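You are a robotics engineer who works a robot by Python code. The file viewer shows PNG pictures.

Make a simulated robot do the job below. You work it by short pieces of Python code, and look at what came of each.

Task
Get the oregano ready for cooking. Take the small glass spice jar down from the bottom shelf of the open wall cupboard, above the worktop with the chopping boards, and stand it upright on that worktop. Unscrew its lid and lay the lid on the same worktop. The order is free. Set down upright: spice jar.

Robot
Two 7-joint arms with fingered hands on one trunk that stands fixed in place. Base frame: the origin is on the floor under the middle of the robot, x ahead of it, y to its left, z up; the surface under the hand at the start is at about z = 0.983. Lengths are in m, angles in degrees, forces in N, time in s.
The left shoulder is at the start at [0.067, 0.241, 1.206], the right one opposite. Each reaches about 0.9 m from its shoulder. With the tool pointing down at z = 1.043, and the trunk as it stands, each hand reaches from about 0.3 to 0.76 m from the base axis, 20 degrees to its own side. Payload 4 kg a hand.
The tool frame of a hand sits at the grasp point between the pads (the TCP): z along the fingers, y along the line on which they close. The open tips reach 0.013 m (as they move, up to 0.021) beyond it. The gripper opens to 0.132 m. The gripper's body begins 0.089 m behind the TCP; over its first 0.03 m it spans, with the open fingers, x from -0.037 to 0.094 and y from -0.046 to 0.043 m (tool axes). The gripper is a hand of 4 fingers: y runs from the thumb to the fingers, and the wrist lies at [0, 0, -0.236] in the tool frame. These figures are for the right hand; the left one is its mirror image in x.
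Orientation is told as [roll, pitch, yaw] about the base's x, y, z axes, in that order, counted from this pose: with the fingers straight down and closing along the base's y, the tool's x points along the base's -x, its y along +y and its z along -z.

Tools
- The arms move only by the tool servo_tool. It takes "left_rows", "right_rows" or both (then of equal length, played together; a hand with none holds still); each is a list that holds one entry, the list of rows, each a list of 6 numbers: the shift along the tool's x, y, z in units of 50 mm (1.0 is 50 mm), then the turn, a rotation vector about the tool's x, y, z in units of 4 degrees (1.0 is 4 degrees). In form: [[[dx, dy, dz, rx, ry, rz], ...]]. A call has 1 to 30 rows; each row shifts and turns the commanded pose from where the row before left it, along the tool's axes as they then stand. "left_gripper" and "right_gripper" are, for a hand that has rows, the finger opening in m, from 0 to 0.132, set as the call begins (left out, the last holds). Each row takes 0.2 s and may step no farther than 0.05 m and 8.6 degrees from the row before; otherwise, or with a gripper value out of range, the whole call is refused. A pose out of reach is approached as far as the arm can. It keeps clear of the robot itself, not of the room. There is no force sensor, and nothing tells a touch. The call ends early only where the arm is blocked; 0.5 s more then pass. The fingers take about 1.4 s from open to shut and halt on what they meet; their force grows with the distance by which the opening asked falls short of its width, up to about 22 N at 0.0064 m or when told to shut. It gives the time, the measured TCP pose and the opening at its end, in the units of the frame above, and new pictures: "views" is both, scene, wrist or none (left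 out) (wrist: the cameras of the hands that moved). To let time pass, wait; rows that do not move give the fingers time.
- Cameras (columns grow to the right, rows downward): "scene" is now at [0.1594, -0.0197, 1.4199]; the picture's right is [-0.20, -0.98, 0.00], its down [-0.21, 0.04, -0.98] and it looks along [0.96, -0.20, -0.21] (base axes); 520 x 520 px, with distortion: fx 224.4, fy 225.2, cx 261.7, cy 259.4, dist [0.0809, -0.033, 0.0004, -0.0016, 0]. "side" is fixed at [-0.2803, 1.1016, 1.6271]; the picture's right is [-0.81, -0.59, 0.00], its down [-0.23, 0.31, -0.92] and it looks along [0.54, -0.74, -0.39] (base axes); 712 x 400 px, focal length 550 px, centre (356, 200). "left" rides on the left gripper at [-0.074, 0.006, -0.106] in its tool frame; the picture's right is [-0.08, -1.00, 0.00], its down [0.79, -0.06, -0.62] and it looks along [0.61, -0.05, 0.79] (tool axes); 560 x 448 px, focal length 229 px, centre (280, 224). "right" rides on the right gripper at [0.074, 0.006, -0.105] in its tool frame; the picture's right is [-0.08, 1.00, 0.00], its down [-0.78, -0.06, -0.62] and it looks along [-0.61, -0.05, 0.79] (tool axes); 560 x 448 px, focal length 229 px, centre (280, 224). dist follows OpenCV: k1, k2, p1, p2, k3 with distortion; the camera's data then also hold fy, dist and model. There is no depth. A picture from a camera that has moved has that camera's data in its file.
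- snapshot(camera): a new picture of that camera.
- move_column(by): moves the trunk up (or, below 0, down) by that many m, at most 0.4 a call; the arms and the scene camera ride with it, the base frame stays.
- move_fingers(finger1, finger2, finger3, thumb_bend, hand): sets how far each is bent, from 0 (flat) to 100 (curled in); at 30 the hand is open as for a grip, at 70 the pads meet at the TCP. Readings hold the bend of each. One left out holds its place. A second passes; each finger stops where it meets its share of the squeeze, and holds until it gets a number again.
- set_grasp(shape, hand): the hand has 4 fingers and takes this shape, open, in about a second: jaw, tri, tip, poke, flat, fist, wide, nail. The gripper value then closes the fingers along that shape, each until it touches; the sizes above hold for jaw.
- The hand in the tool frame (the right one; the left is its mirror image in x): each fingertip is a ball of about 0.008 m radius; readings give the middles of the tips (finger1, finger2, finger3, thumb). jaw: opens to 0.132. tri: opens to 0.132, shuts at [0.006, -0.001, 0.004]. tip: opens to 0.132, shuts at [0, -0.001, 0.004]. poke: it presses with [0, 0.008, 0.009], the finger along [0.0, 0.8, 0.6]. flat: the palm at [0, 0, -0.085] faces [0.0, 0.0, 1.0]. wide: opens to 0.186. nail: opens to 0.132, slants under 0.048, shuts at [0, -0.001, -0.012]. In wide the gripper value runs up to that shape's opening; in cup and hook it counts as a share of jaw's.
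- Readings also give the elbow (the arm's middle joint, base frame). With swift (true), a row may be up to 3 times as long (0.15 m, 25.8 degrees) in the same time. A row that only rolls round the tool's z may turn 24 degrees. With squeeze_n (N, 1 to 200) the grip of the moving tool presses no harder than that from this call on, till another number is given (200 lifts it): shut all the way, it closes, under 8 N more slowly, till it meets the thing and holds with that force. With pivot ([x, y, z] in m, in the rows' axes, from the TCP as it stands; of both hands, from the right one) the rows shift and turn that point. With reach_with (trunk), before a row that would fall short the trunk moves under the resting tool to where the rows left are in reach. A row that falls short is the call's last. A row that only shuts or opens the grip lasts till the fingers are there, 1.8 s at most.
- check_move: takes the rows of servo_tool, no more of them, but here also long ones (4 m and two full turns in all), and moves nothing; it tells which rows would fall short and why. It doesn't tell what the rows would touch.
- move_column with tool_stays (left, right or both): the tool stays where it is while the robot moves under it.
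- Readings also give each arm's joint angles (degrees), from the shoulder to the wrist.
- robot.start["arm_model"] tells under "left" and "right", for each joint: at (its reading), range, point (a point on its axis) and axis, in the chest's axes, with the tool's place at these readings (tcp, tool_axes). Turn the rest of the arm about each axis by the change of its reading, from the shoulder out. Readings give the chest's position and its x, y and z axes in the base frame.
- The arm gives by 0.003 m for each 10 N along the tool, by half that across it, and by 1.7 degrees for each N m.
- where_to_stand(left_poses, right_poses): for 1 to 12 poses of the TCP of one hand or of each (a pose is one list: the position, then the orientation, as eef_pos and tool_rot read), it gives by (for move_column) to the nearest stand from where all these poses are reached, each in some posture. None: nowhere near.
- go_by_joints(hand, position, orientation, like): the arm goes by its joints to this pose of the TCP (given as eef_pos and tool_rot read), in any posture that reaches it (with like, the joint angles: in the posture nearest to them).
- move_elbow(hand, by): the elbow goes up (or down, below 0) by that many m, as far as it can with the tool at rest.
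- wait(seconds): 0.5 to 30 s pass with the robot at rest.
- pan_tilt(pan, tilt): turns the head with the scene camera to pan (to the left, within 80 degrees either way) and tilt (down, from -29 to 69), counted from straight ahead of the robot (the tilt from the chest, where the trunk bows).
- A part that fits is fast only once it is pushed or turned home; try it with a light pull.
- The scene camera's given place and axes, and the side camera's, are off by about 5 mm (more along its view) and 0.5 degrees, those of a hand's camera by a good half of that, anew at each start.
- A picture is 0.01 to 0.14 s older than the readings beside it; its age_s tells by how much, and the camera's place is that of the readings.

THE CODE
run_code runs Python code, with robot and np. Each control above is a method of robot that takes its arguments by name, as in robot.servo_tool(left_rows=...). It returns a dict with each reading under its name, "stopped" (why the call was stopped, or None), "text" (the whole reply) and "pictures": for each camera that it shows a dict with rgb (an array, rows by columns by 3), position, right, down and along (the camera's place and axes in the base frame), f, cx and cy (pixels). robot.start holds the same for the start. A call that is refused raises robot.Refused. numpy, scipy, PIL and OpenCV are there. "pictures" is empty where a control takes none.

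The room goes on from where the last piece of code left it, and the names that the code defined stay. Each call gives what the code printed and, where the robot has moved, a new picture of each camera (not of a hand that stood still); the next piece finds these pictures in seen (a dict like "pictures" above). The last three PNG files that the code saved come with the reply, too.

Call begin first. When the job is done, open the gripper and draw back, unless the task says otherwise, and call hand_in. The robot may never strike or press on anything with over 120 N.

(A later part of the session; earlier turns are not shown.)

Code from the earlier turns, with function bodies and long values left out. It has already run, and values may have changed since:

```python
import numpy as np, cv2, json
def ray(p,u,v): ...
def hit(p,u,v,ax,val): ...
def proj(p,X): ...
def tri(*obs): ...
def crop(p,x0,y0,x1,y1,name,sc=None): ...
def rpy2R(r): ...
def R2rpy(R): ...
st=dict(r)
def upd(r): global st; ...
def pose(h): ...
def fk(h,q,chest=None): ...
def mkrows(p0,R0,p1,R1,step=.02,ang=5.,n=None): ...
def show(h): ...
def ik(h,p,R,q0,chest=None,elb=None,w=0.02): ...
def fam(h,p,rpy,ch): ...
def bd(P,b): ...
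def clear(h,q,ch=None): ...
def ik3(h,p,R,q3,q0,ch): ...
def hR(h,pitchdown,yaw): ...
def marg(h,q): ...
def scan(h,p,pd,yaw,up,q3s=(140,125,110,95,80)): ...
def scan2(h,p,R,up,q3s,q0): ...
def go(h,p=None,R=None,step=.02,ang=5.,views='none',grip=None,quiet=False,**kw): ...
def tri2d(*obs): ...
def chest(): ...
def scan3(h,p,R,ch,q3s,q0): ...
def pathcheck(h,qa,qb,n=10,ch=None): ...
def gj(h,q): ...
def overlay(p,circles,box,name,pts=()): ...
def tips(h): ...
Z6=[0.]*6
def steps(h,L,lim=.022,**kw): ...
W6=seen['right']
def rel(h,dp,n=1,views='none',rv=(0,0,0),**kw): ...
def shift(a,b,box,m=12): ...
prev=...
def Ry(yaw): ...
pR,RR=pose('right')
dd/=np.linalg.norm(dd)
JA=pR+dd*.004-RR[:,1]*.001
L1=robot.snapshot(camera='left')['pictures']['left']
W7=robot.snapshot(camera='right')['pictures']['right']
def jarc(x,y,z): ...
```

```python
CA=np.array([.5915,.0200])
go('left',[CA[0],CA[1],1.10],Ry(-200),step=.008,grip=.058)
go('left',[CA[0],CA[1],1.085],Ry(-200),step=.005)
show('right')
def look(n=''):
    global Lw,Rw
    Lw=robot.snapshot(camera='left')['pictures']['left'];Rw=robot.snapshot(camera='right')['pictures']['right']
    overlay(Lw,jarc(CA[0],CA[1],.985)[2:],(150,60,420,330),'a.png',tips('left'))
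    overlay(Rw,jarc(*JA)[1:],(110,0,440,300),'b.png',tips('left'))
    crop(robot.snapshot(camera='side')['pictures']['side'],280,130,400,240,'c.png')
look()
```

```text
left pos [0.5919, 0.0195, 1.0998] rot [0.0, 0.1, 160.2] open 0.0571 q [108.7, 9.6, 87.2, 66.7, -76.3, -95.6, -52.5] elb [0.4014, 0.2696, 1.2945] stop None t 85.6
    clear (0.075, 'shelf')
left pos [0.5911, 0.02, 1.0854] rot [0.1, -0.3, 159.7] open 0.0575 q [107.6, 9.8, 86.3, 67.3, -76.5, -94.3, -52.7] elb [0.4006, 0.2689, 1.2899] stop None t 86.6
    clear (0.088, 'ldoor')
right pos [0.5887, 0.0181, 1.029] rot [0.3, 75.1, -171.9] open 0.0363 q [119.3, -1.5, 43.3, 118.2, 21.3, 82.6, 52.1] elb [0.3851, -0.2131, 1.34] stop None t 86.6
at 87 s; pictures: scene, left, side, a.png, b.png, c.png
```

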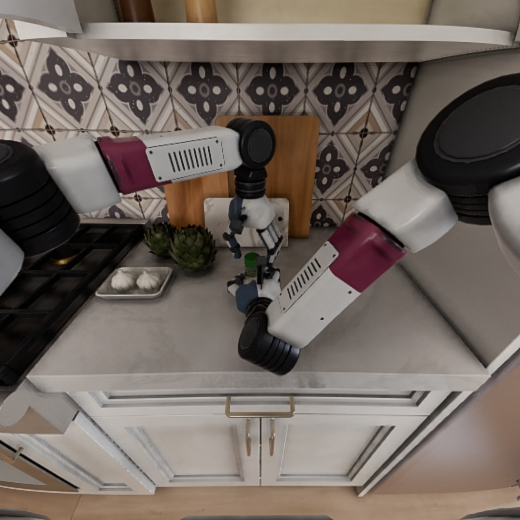

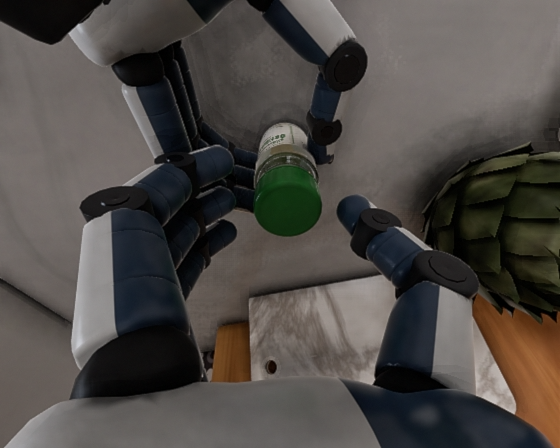

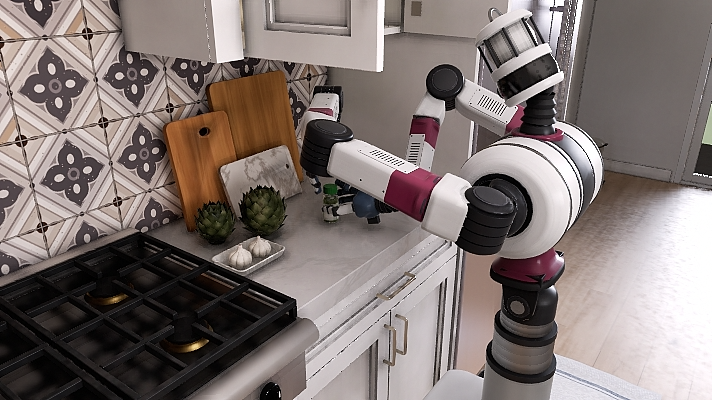

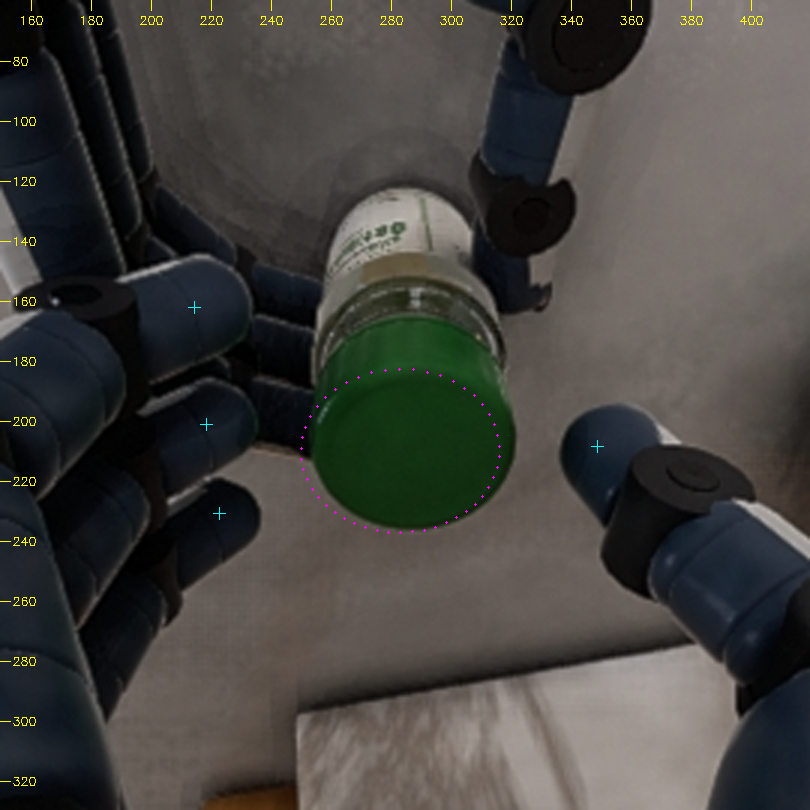

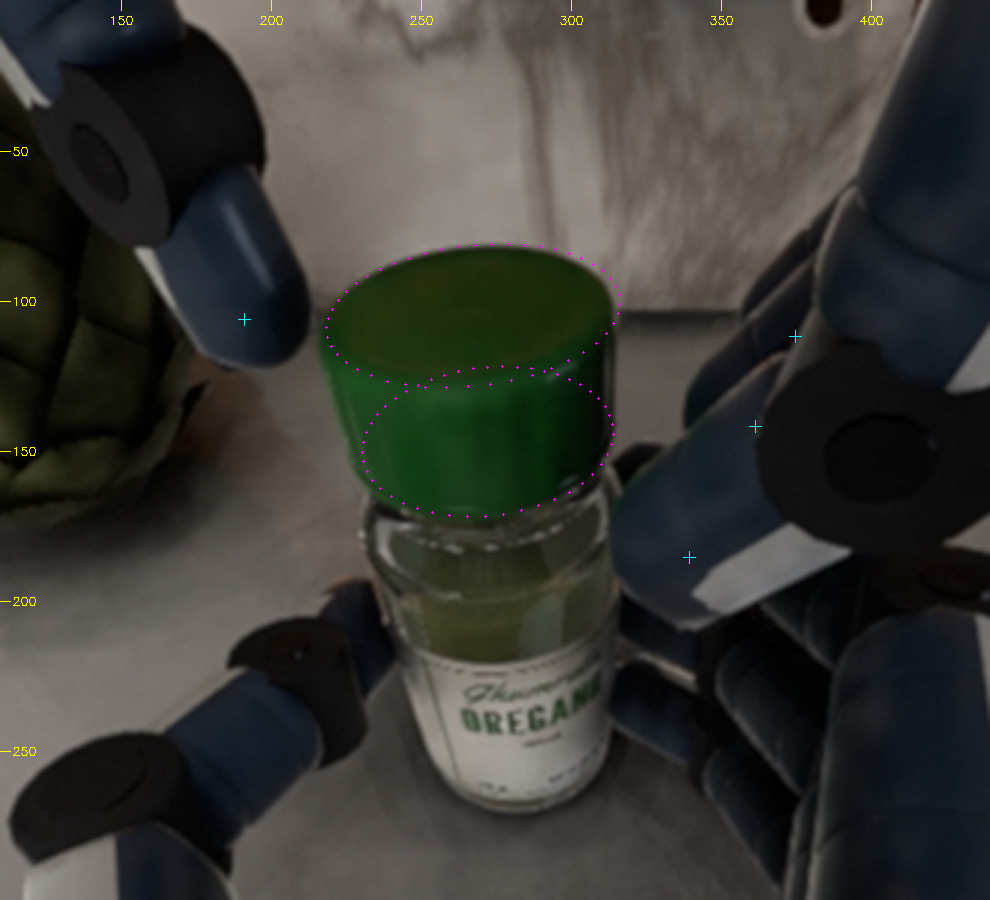

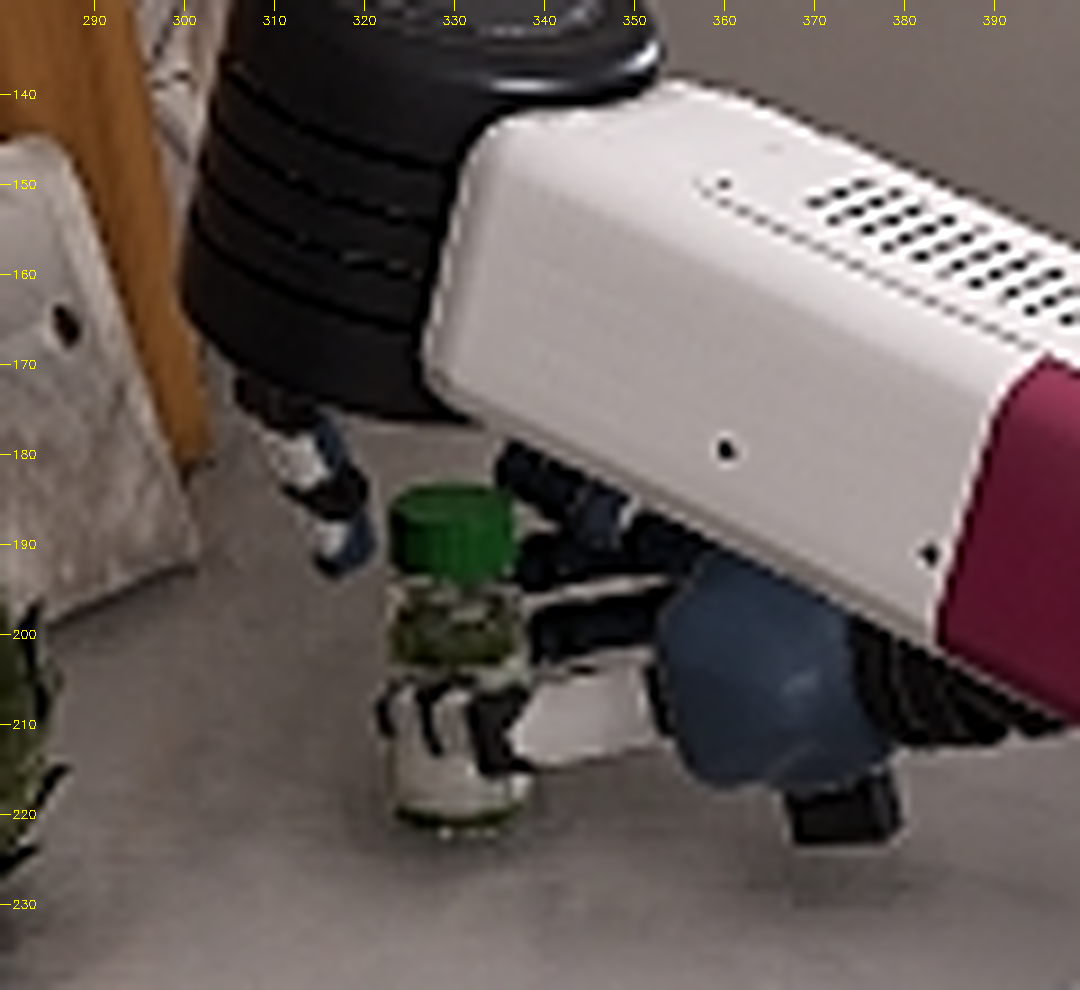

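```python
r=upd(robot.servo_tool(left_rows=[[Z6]*8],left_gripper=0.0,squeeze_n=7));show('left');print(st['left_fingertips'],st['left_bend'])
r=upd(robot.servo_tool(left_rows=[[Z6]*4],left_gripper=0.0,squeeze_n=200));show('left');print(st['left_fingertips'],st['left_bend']);show('right');print(st['right_fingertips'])
look()
```

```text
left pos [0.5909, 0.02, 1.0853] rot [0.1, -0.3, 159.7] open 0.0262 q [107.6, 9.8, 86.3, 67.3, -76.4, -94.3, -52.7] elb [0.3999, 0.2722, 1.2913] stop None t 89.1
[[-0.0227, 0.0111, 0.0053], [0.0006, 0.0245, 0.0054], [0.0226, 0.0105, 0.0049], [-0.0003, -0.0267, 0.0027]] [68.0, 60.0, 68.0, 59.0]
left pos [0.591, 0.0201, 1.0849] rot [0.2, -0.3, 159.7] open 0.0251 q [107.6, 9.8, 86.3, 67.4, -76.4, -94.3, -52.7] elb [0.3999, 0.2722, 1.2913] stop None t 90.0
[[-0.0228, 0.0094, 0.0049], [0.0006, 0.0245, 0.0054], [0.0229, 0.0104, 0.005], [0.0001, -0.0261, 0.0029]] [70.0, 60.0, 69.0, 60.0]
right pos [0.5887, 0.018, 1.029] rot [-0.1, 75.1, -172.1] open 0.0363 q [119.3, -1.4, 43.3, 118.2, 21.3, 82.7, 52.1] elb [0.3851, -0.2131, 1.34] stop None t 90.0
[[0.0227, 0.0256, 0.0047], [0.0003, 0.0263, 0.005], [-0.0229, 0.0257, 0.0051], [-0.0004, -0.0284, 0.0031]]
at 90 s; pictures: scene, left, side, a.png, b.png, c.png
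```

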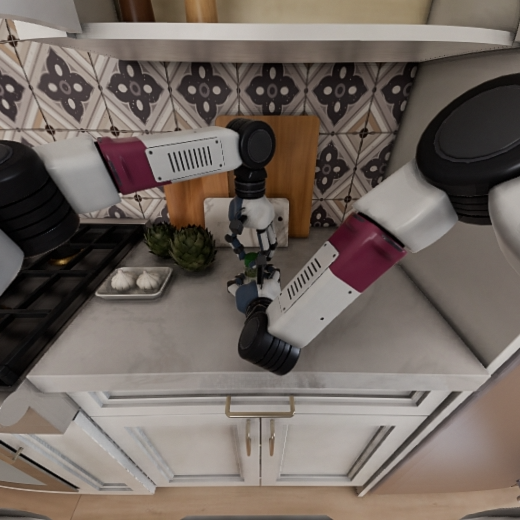

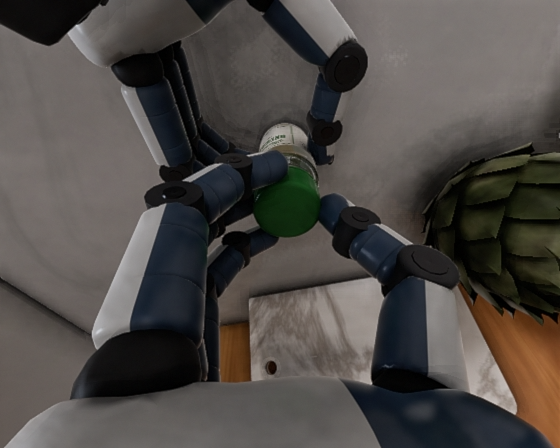

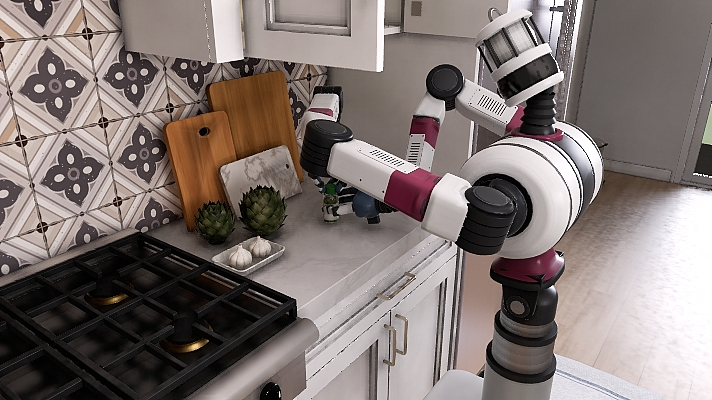

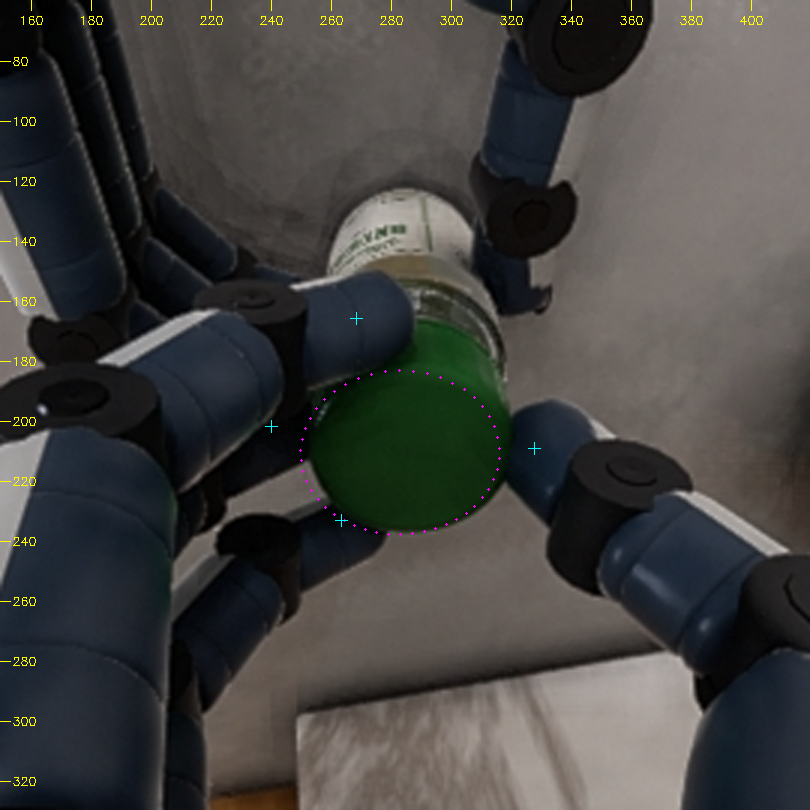

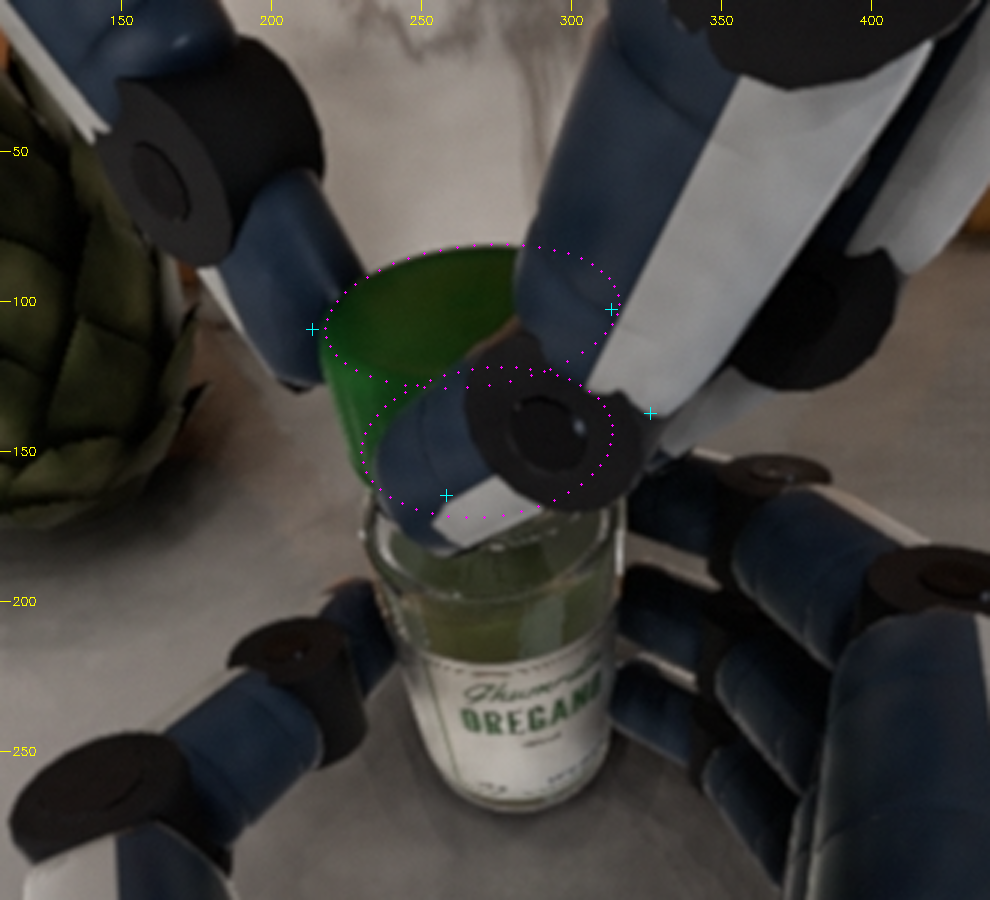

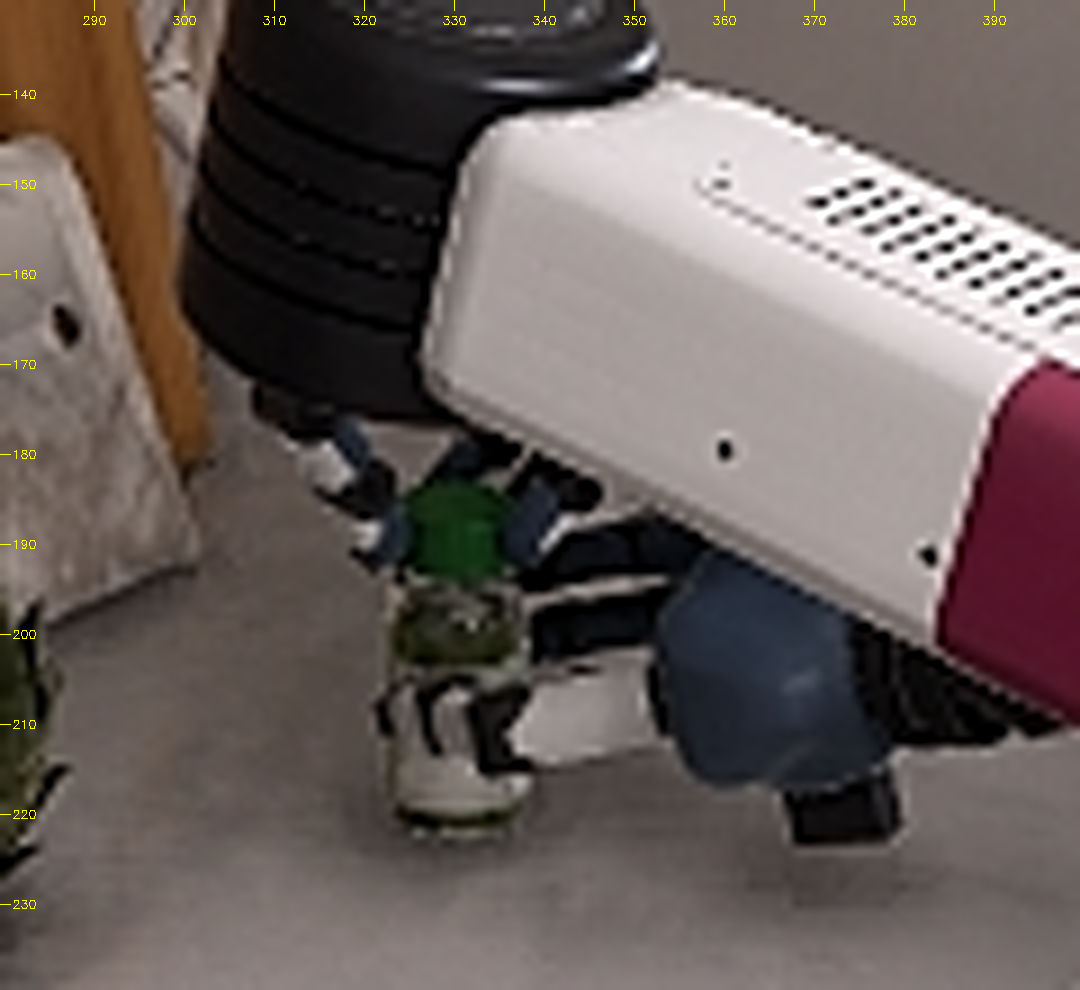

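```python
ref=Rw['rgb'].copy()
def turn(deg,per=4,rise=0.):
    n=int(round(abs(deg)/per))
    r=upd(robot.servo_tool(left_rows=[[[0,0,-rise/n/.05,0,0,-deg/n/4]]*n]))
    show('left');print('   ',st['left_fingertips'],clear('left',st['left_joint angles']));show('right')
    im=robot.snapshot(camera='right')['pictures']['right']['rgb']
    print('    label shift',shift(ref,im,(262,228,305,262),25))
turn(32,4,.0002)
look()
```

```text
left pos [0.5921, 0.0187, 1.0832] rot [-0.1, -0.2, -168.6] open 0.0242 q [110.2, 10.0, 83.9, 68.1, -74.1, -93.2, -20.8] elb [0.3978, 0.2699, 1.2972] stop None t 91.9
    [[-0.0231, 0.0083, 0.0047], [0.0006, 0.0245, 0.0054], [0.0229, 0.0104, 0.005], [0.0002, -0.025, 0.0031]] (0.083, 'ldoor')
right pos [0.5876, 0.0187, 1.0291] rot [0.4, 75.1, -171.2] open 0.036 q [120.6, -1.0, 43.8, 119.0, 21.5, 82.5, 51.6] elb [0.3852, -0.2122, 1.3388] stop None t 91.9
    label shift (2.05, -0.38)
at 92 s; pictures: scene, left, side, a.png, b.png, c.png
```

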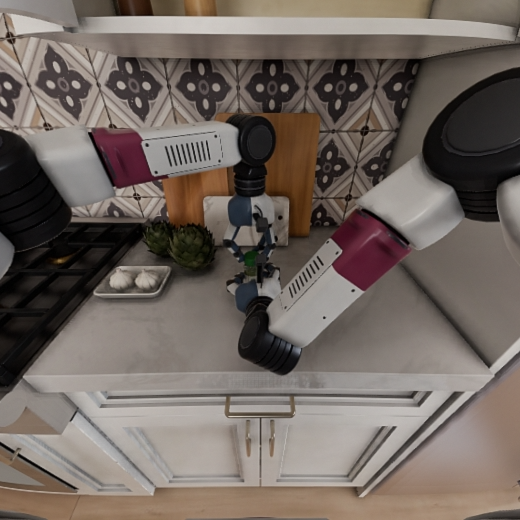

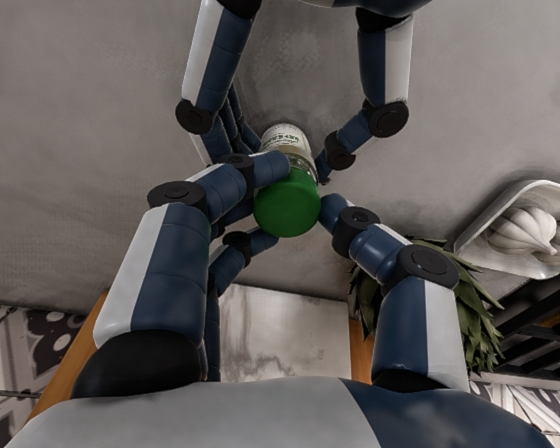

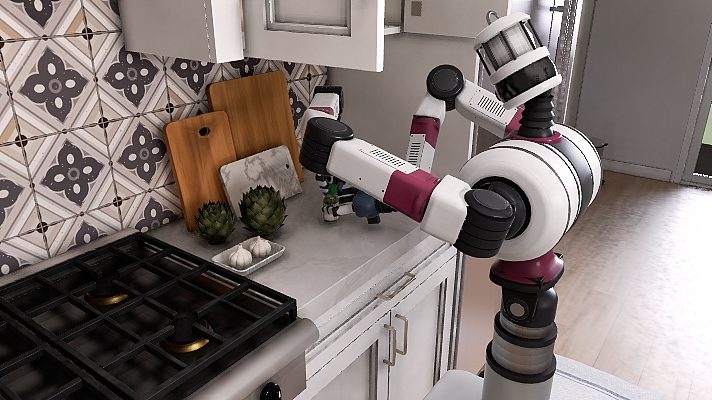

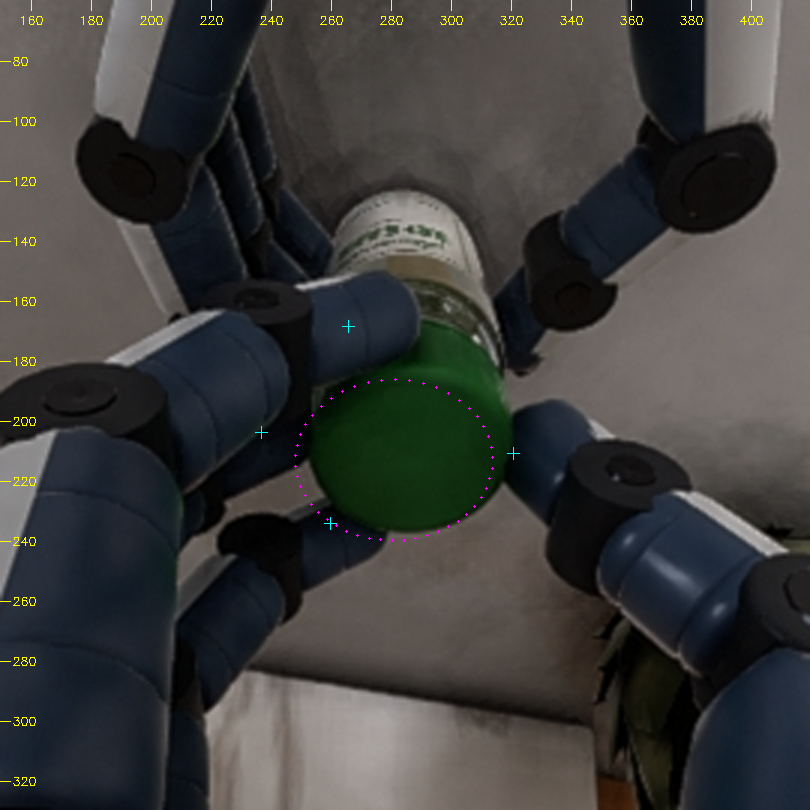

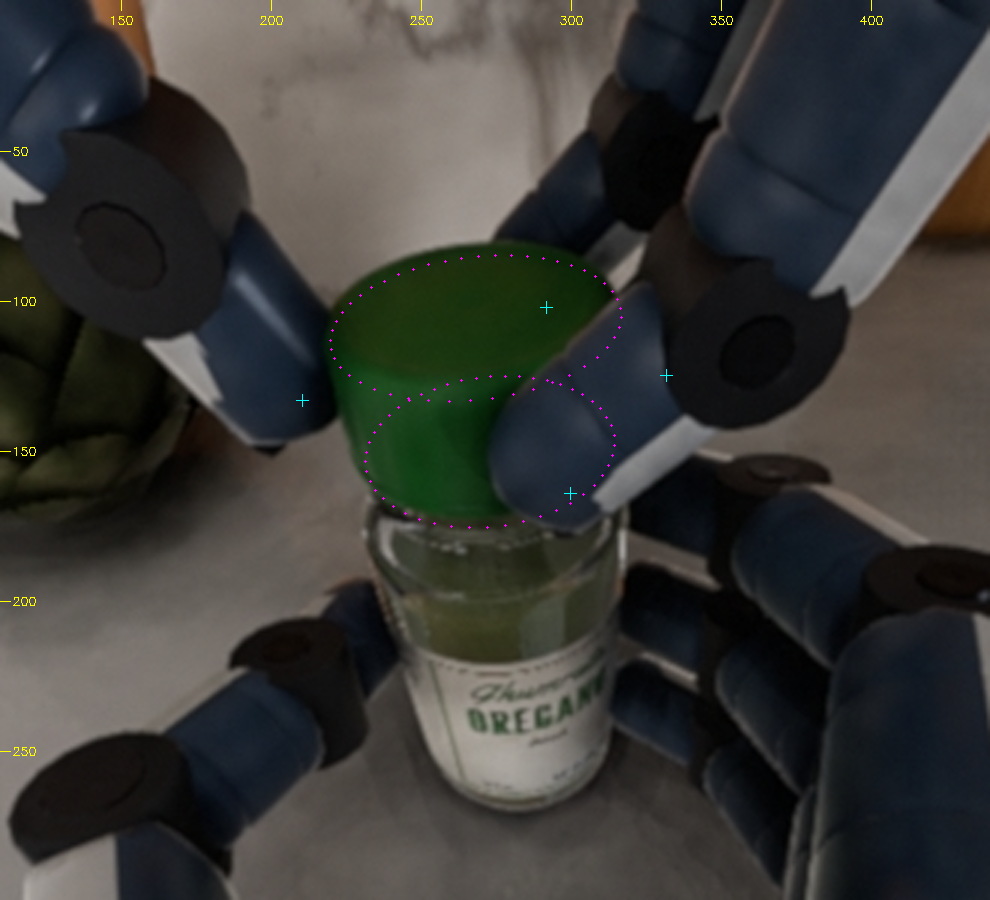

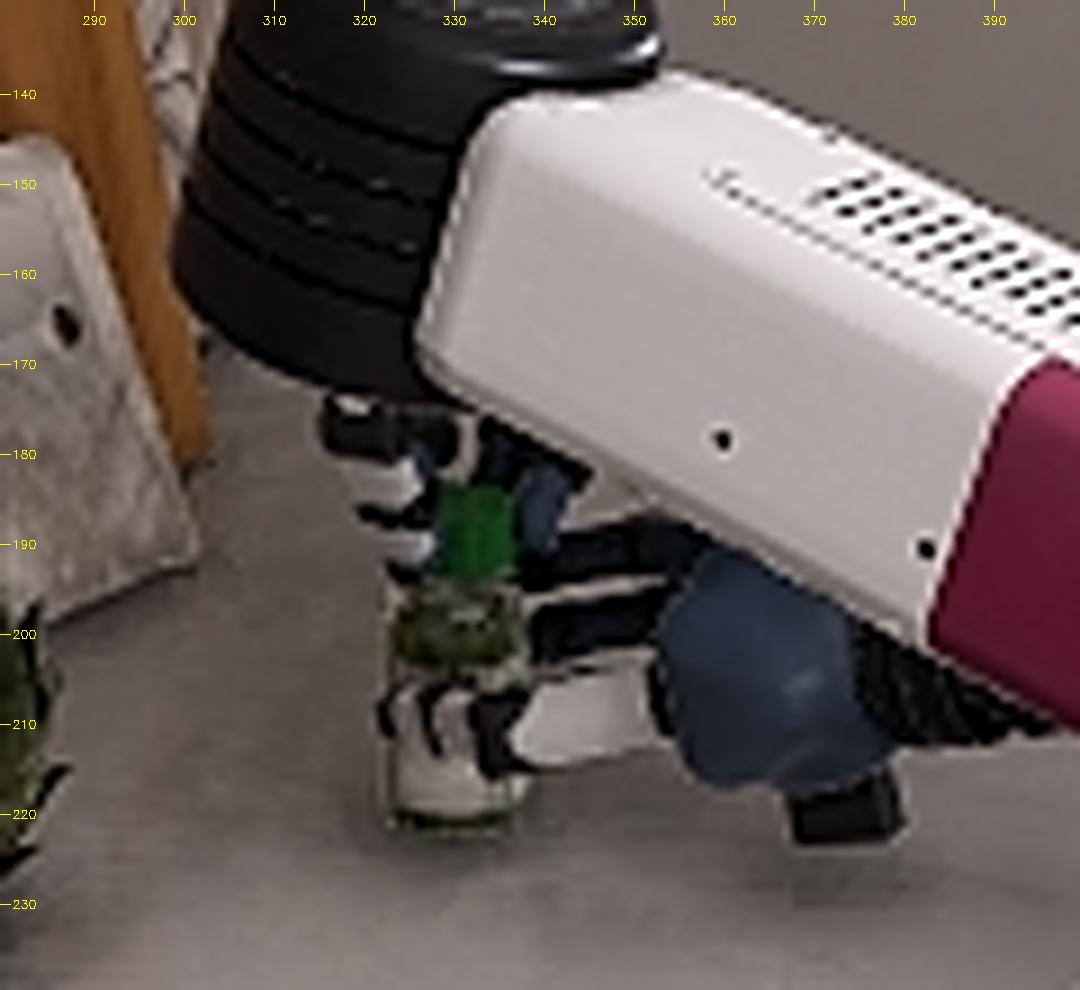

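```python
turn(60,5,.0005)
look()
```

```text
left pos [0.5918, 0.0191, 1.0837] rot [0.2, -0.1, -108.0] open 0.0245 q [114.4, 10.0, 79.2, 68.9, -69.3, -90.3, 39.1] elb [0.3954, 0.2696, 1.3086] stop None t 94.8
    [[-0.0231, 0.0083, 0.0047], [0.0006, 0.0245, 0.0054], [0.0229, 0.0104, 0.005], [0.0002, -0.025, 0.0031]] (0.072, 'ldoor')
right pos [0.5868, 0.0201, 1.0308] rot [0.3, 75.0, -171.5] open 0.036 q [122.0, -0.7, 44.7, 119.8, 22.5, 82.8, 51.2] elb [0.3872, -0.2151, 1.337] stop None t 94.8
    label shift (1.25, -0.51)
at 95 s; pictures: scene, left, side, a.png, b.png, c.png
```

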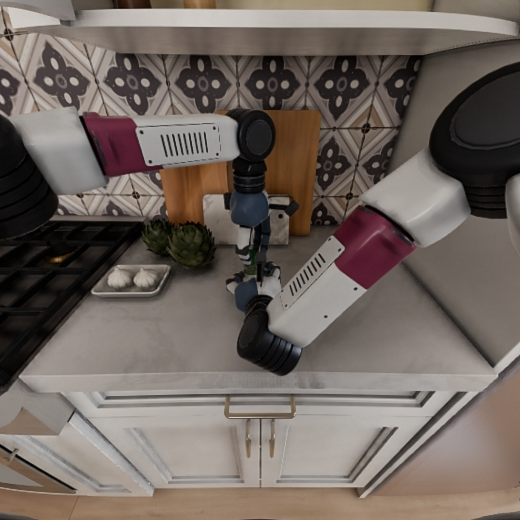

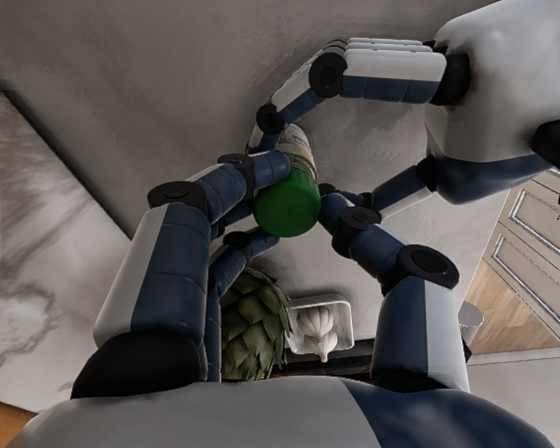

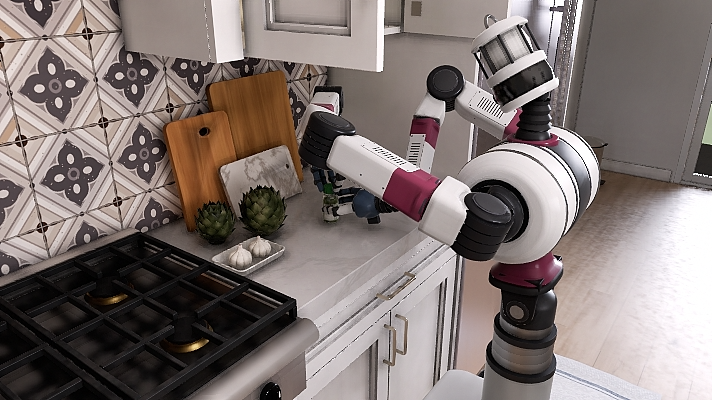

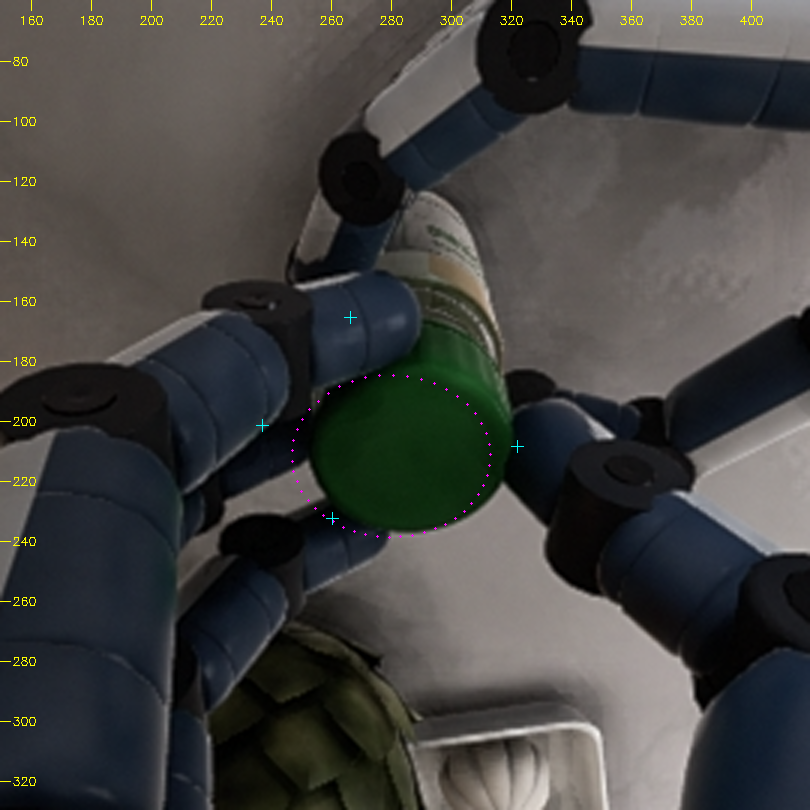

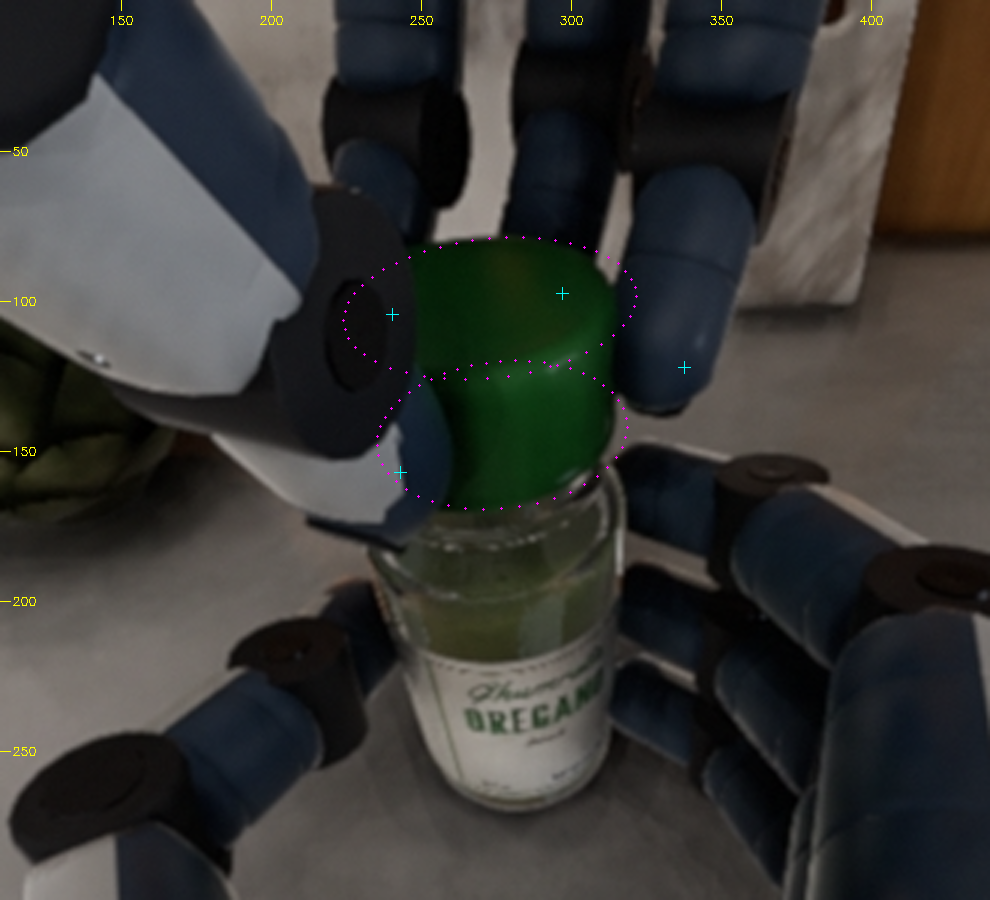

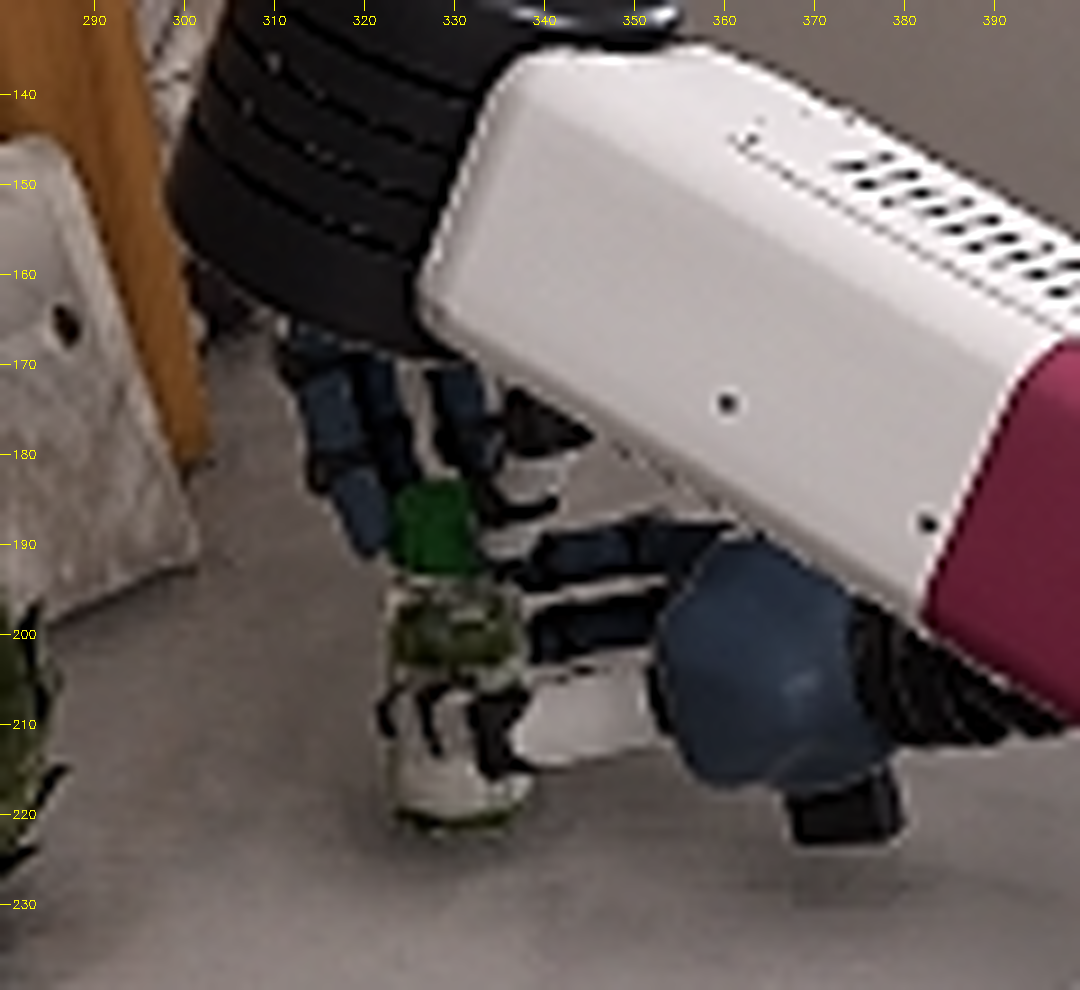

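```python
turn(52,4,.0005)
if not st['stopped'] and clear('left',st['left_joint angles'])[0]>.04:
    turn(56,7,.0005)
look()
```

```text
left pos [0.5921, 0.0202, 1.0849] rot [0.1, 0.2, -56.1] open 0.0244 q [117.1, 8.9, 73.4, 68.5, -64.6, -87.2, 89.4] elb [0.3902, 0.264, 1.3271] stop None t 97.8
    [[-0.0231, 0.0083, 0.0047], [0.0006, 0.0245, 0.0054], [0.0227, 0.0088, 0.0051], [0.0002, -0.025, 0.0031]] (0.057, 'ldoor')
right pos [0.587, 0.0199, 1.0306] rot [0.4, 75.0, -171.5] open 0.036 q [121.3, -0.9, 44.3, 119.5, 22.2, 82.8, 51.4] elb [0.387, -0.2148, 1.3337] stop None t 97.8
    label shift (1.23, -0.68)
left pos [0.5914, 0.021, 1.0859] rot [0.3, 0.1, -0.5] open 0.0246 q [120.1, 7.4, 67.5, 67.7, -59.2, -84.2, 143.0] elb [0.3842, 0.2554, 1.341] stop None t 99.8
    [[-0.0231, 0.0083, 0.0047], [-0.0003, 0.0236, 0.0049], [0.0227, 0.0088, 0.0051], [0.0002, -0.025, 0.0031]] (0.041, 'ldoor')
right pos [0.5872, 0.018, 1.0297] rot [0.4, 75.1, -171.6] open 0.0362 q [121.0, -1.0, 44.1, 119.2, 22.1, 82.7, 51.5] elb [0.3881, -0.2135, 1.3383] stop None t 99.8
    label shift (0.52, -0.76)
at 100 s; pictures: scene, left, side, a.png, b.png, c.png
```

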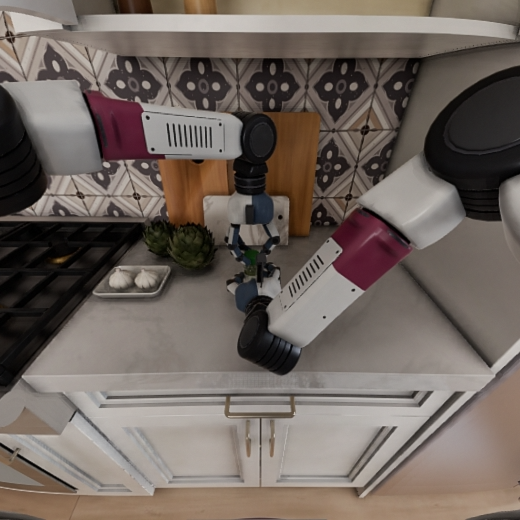

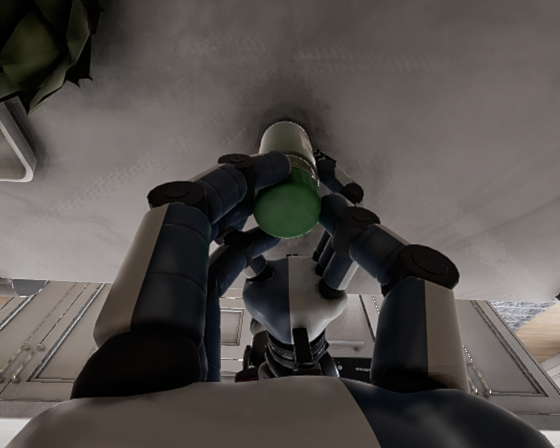

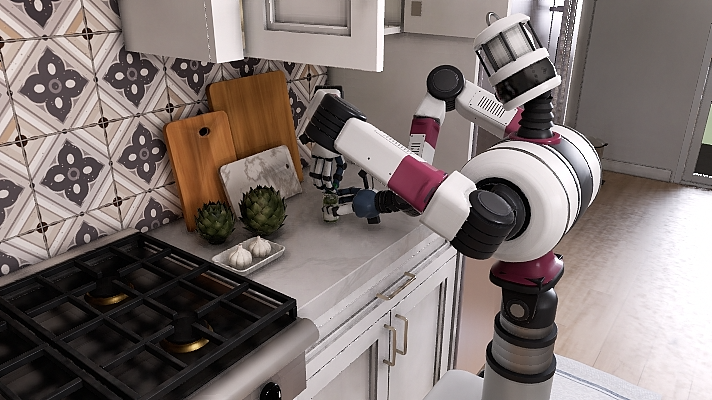

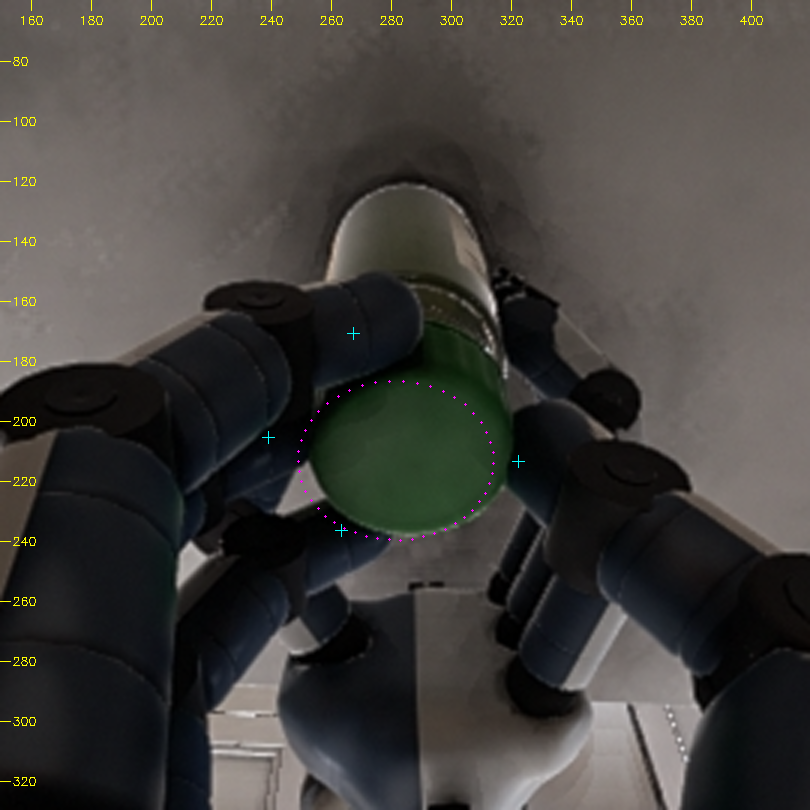

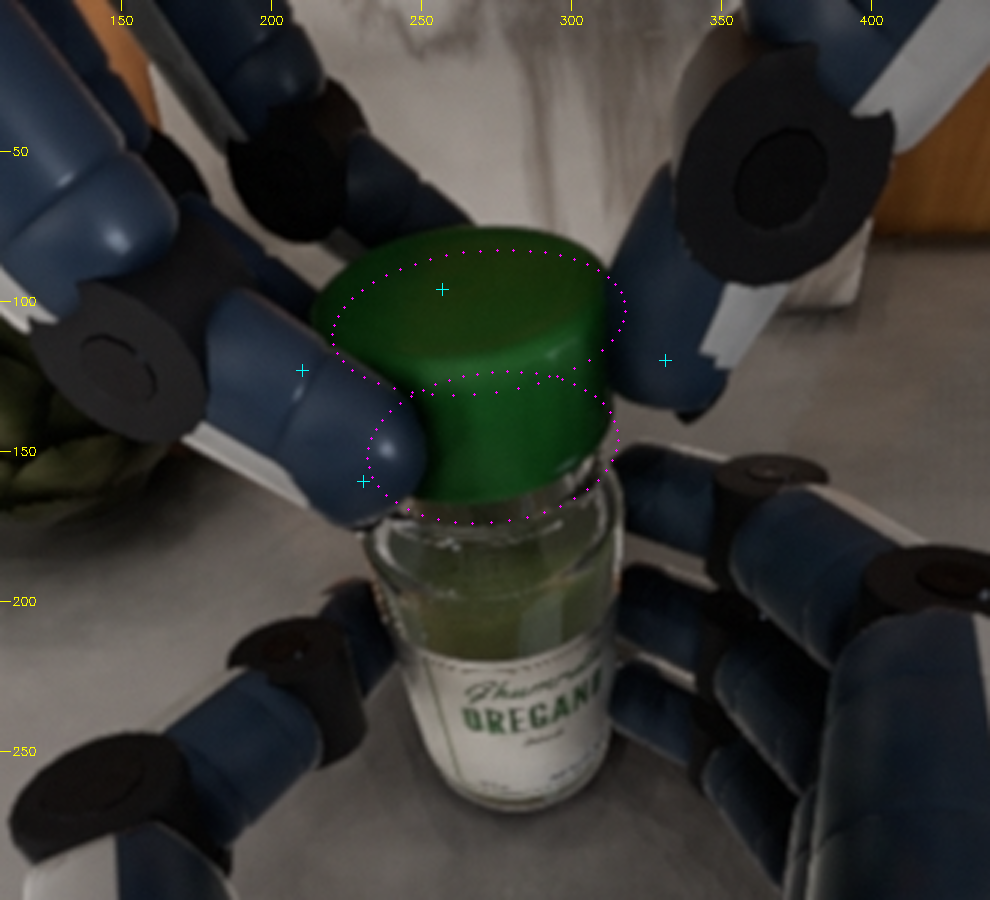

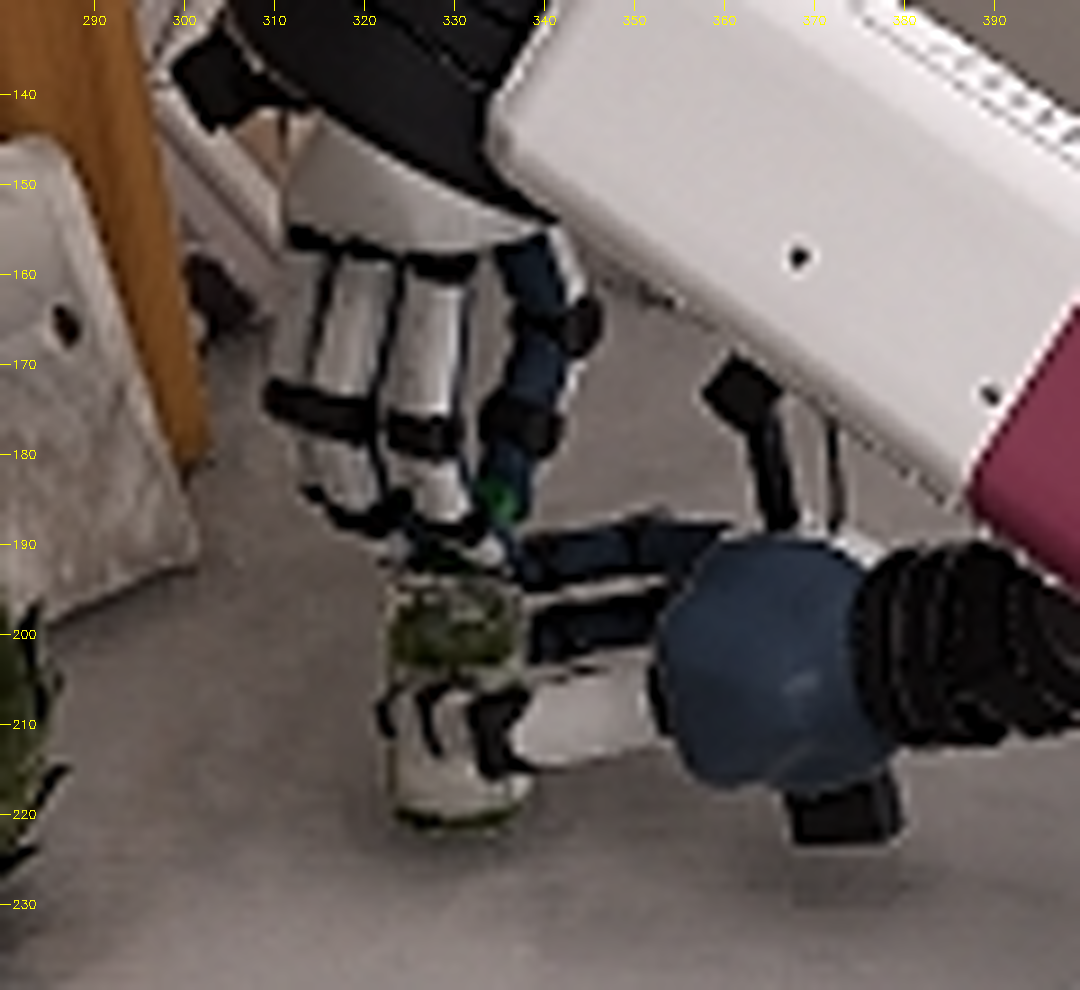

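```python
r=upd(robot.servo_tool(left_rows=[[Z6]*5],left_gripper=0.057));show('left');print(st['left_fingertips'])
rel('left',[0,0,.025],3)
upd(robot.move_elbow(hand='left',by=-.05));show('left')
r=upd(robot.servo_tool(left_rows=[[[0,0,0,0,0,2.5]]*20]));show('left');print(clear('left',st['left_joint angles']))
go('left',[CA[0],CA[1],1.087],Ry(-200),step=.007)
show('right')
look()
```

```text
left pos [0.5915, 0.0206, 1.0858] rot [0.3, 0.2, 0.0] open 0.0578 q [120.1, 7.3, 67.4, 67.7, -59.1, -84.1, 143.4] elb [0.3842, 0.2554, 1.341] stop None t 101.9
[[-0.0234, 0.0371, 0.0051], [0.0001, 0.0365, 0.0051], [0.0227, 0.036, 0.005], [0.0, -0.0384, 0.0035]]
left pos [0.5916, 0.02, 1.1115] rot [0.3, 0.1, -0.2] open 0.0576 q [111.5, 9.2, 87.7, 65.9, -74.9, -97.6, 147.2] elb [0.3986, 0.2646, 1.2988] stop None t 104.1
left pos [0.5925, 0.0196, 1.11] rot [0.0, -0.1, 159.6] open 0.0576 q [108.8, 9.3, 91.2, 65.8, -78.1, -99.3, -52.7] elb [0.398, 0.2654, 1.2909] stop None t 108.5
(0.064, 'shelf')
left pos [0.5907, 0.021, 1.086] rot [-0.1, -0.1, 159.9] open 0.0576 q [107.3, 10.4, 89.6, 68.6, -78.7, -96.7, -51.3] elb [0.4057, 0.273, 1.2809] stop None t 109.7
    clear (0.088, 'shelf')
right pos [0.5875, 0.0179, 1.0295] rot [0.3, 75.1, -171.8] open 0.0362 q [120.7, -1.2, 43.9, 119.0, 22.0, 82.6, 51.8] elb [0.3827, -0.2106, 1.3362] stop None t 109.7
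at 110 s; pictures: scene, left, side, a.png, b.png, c.png
```

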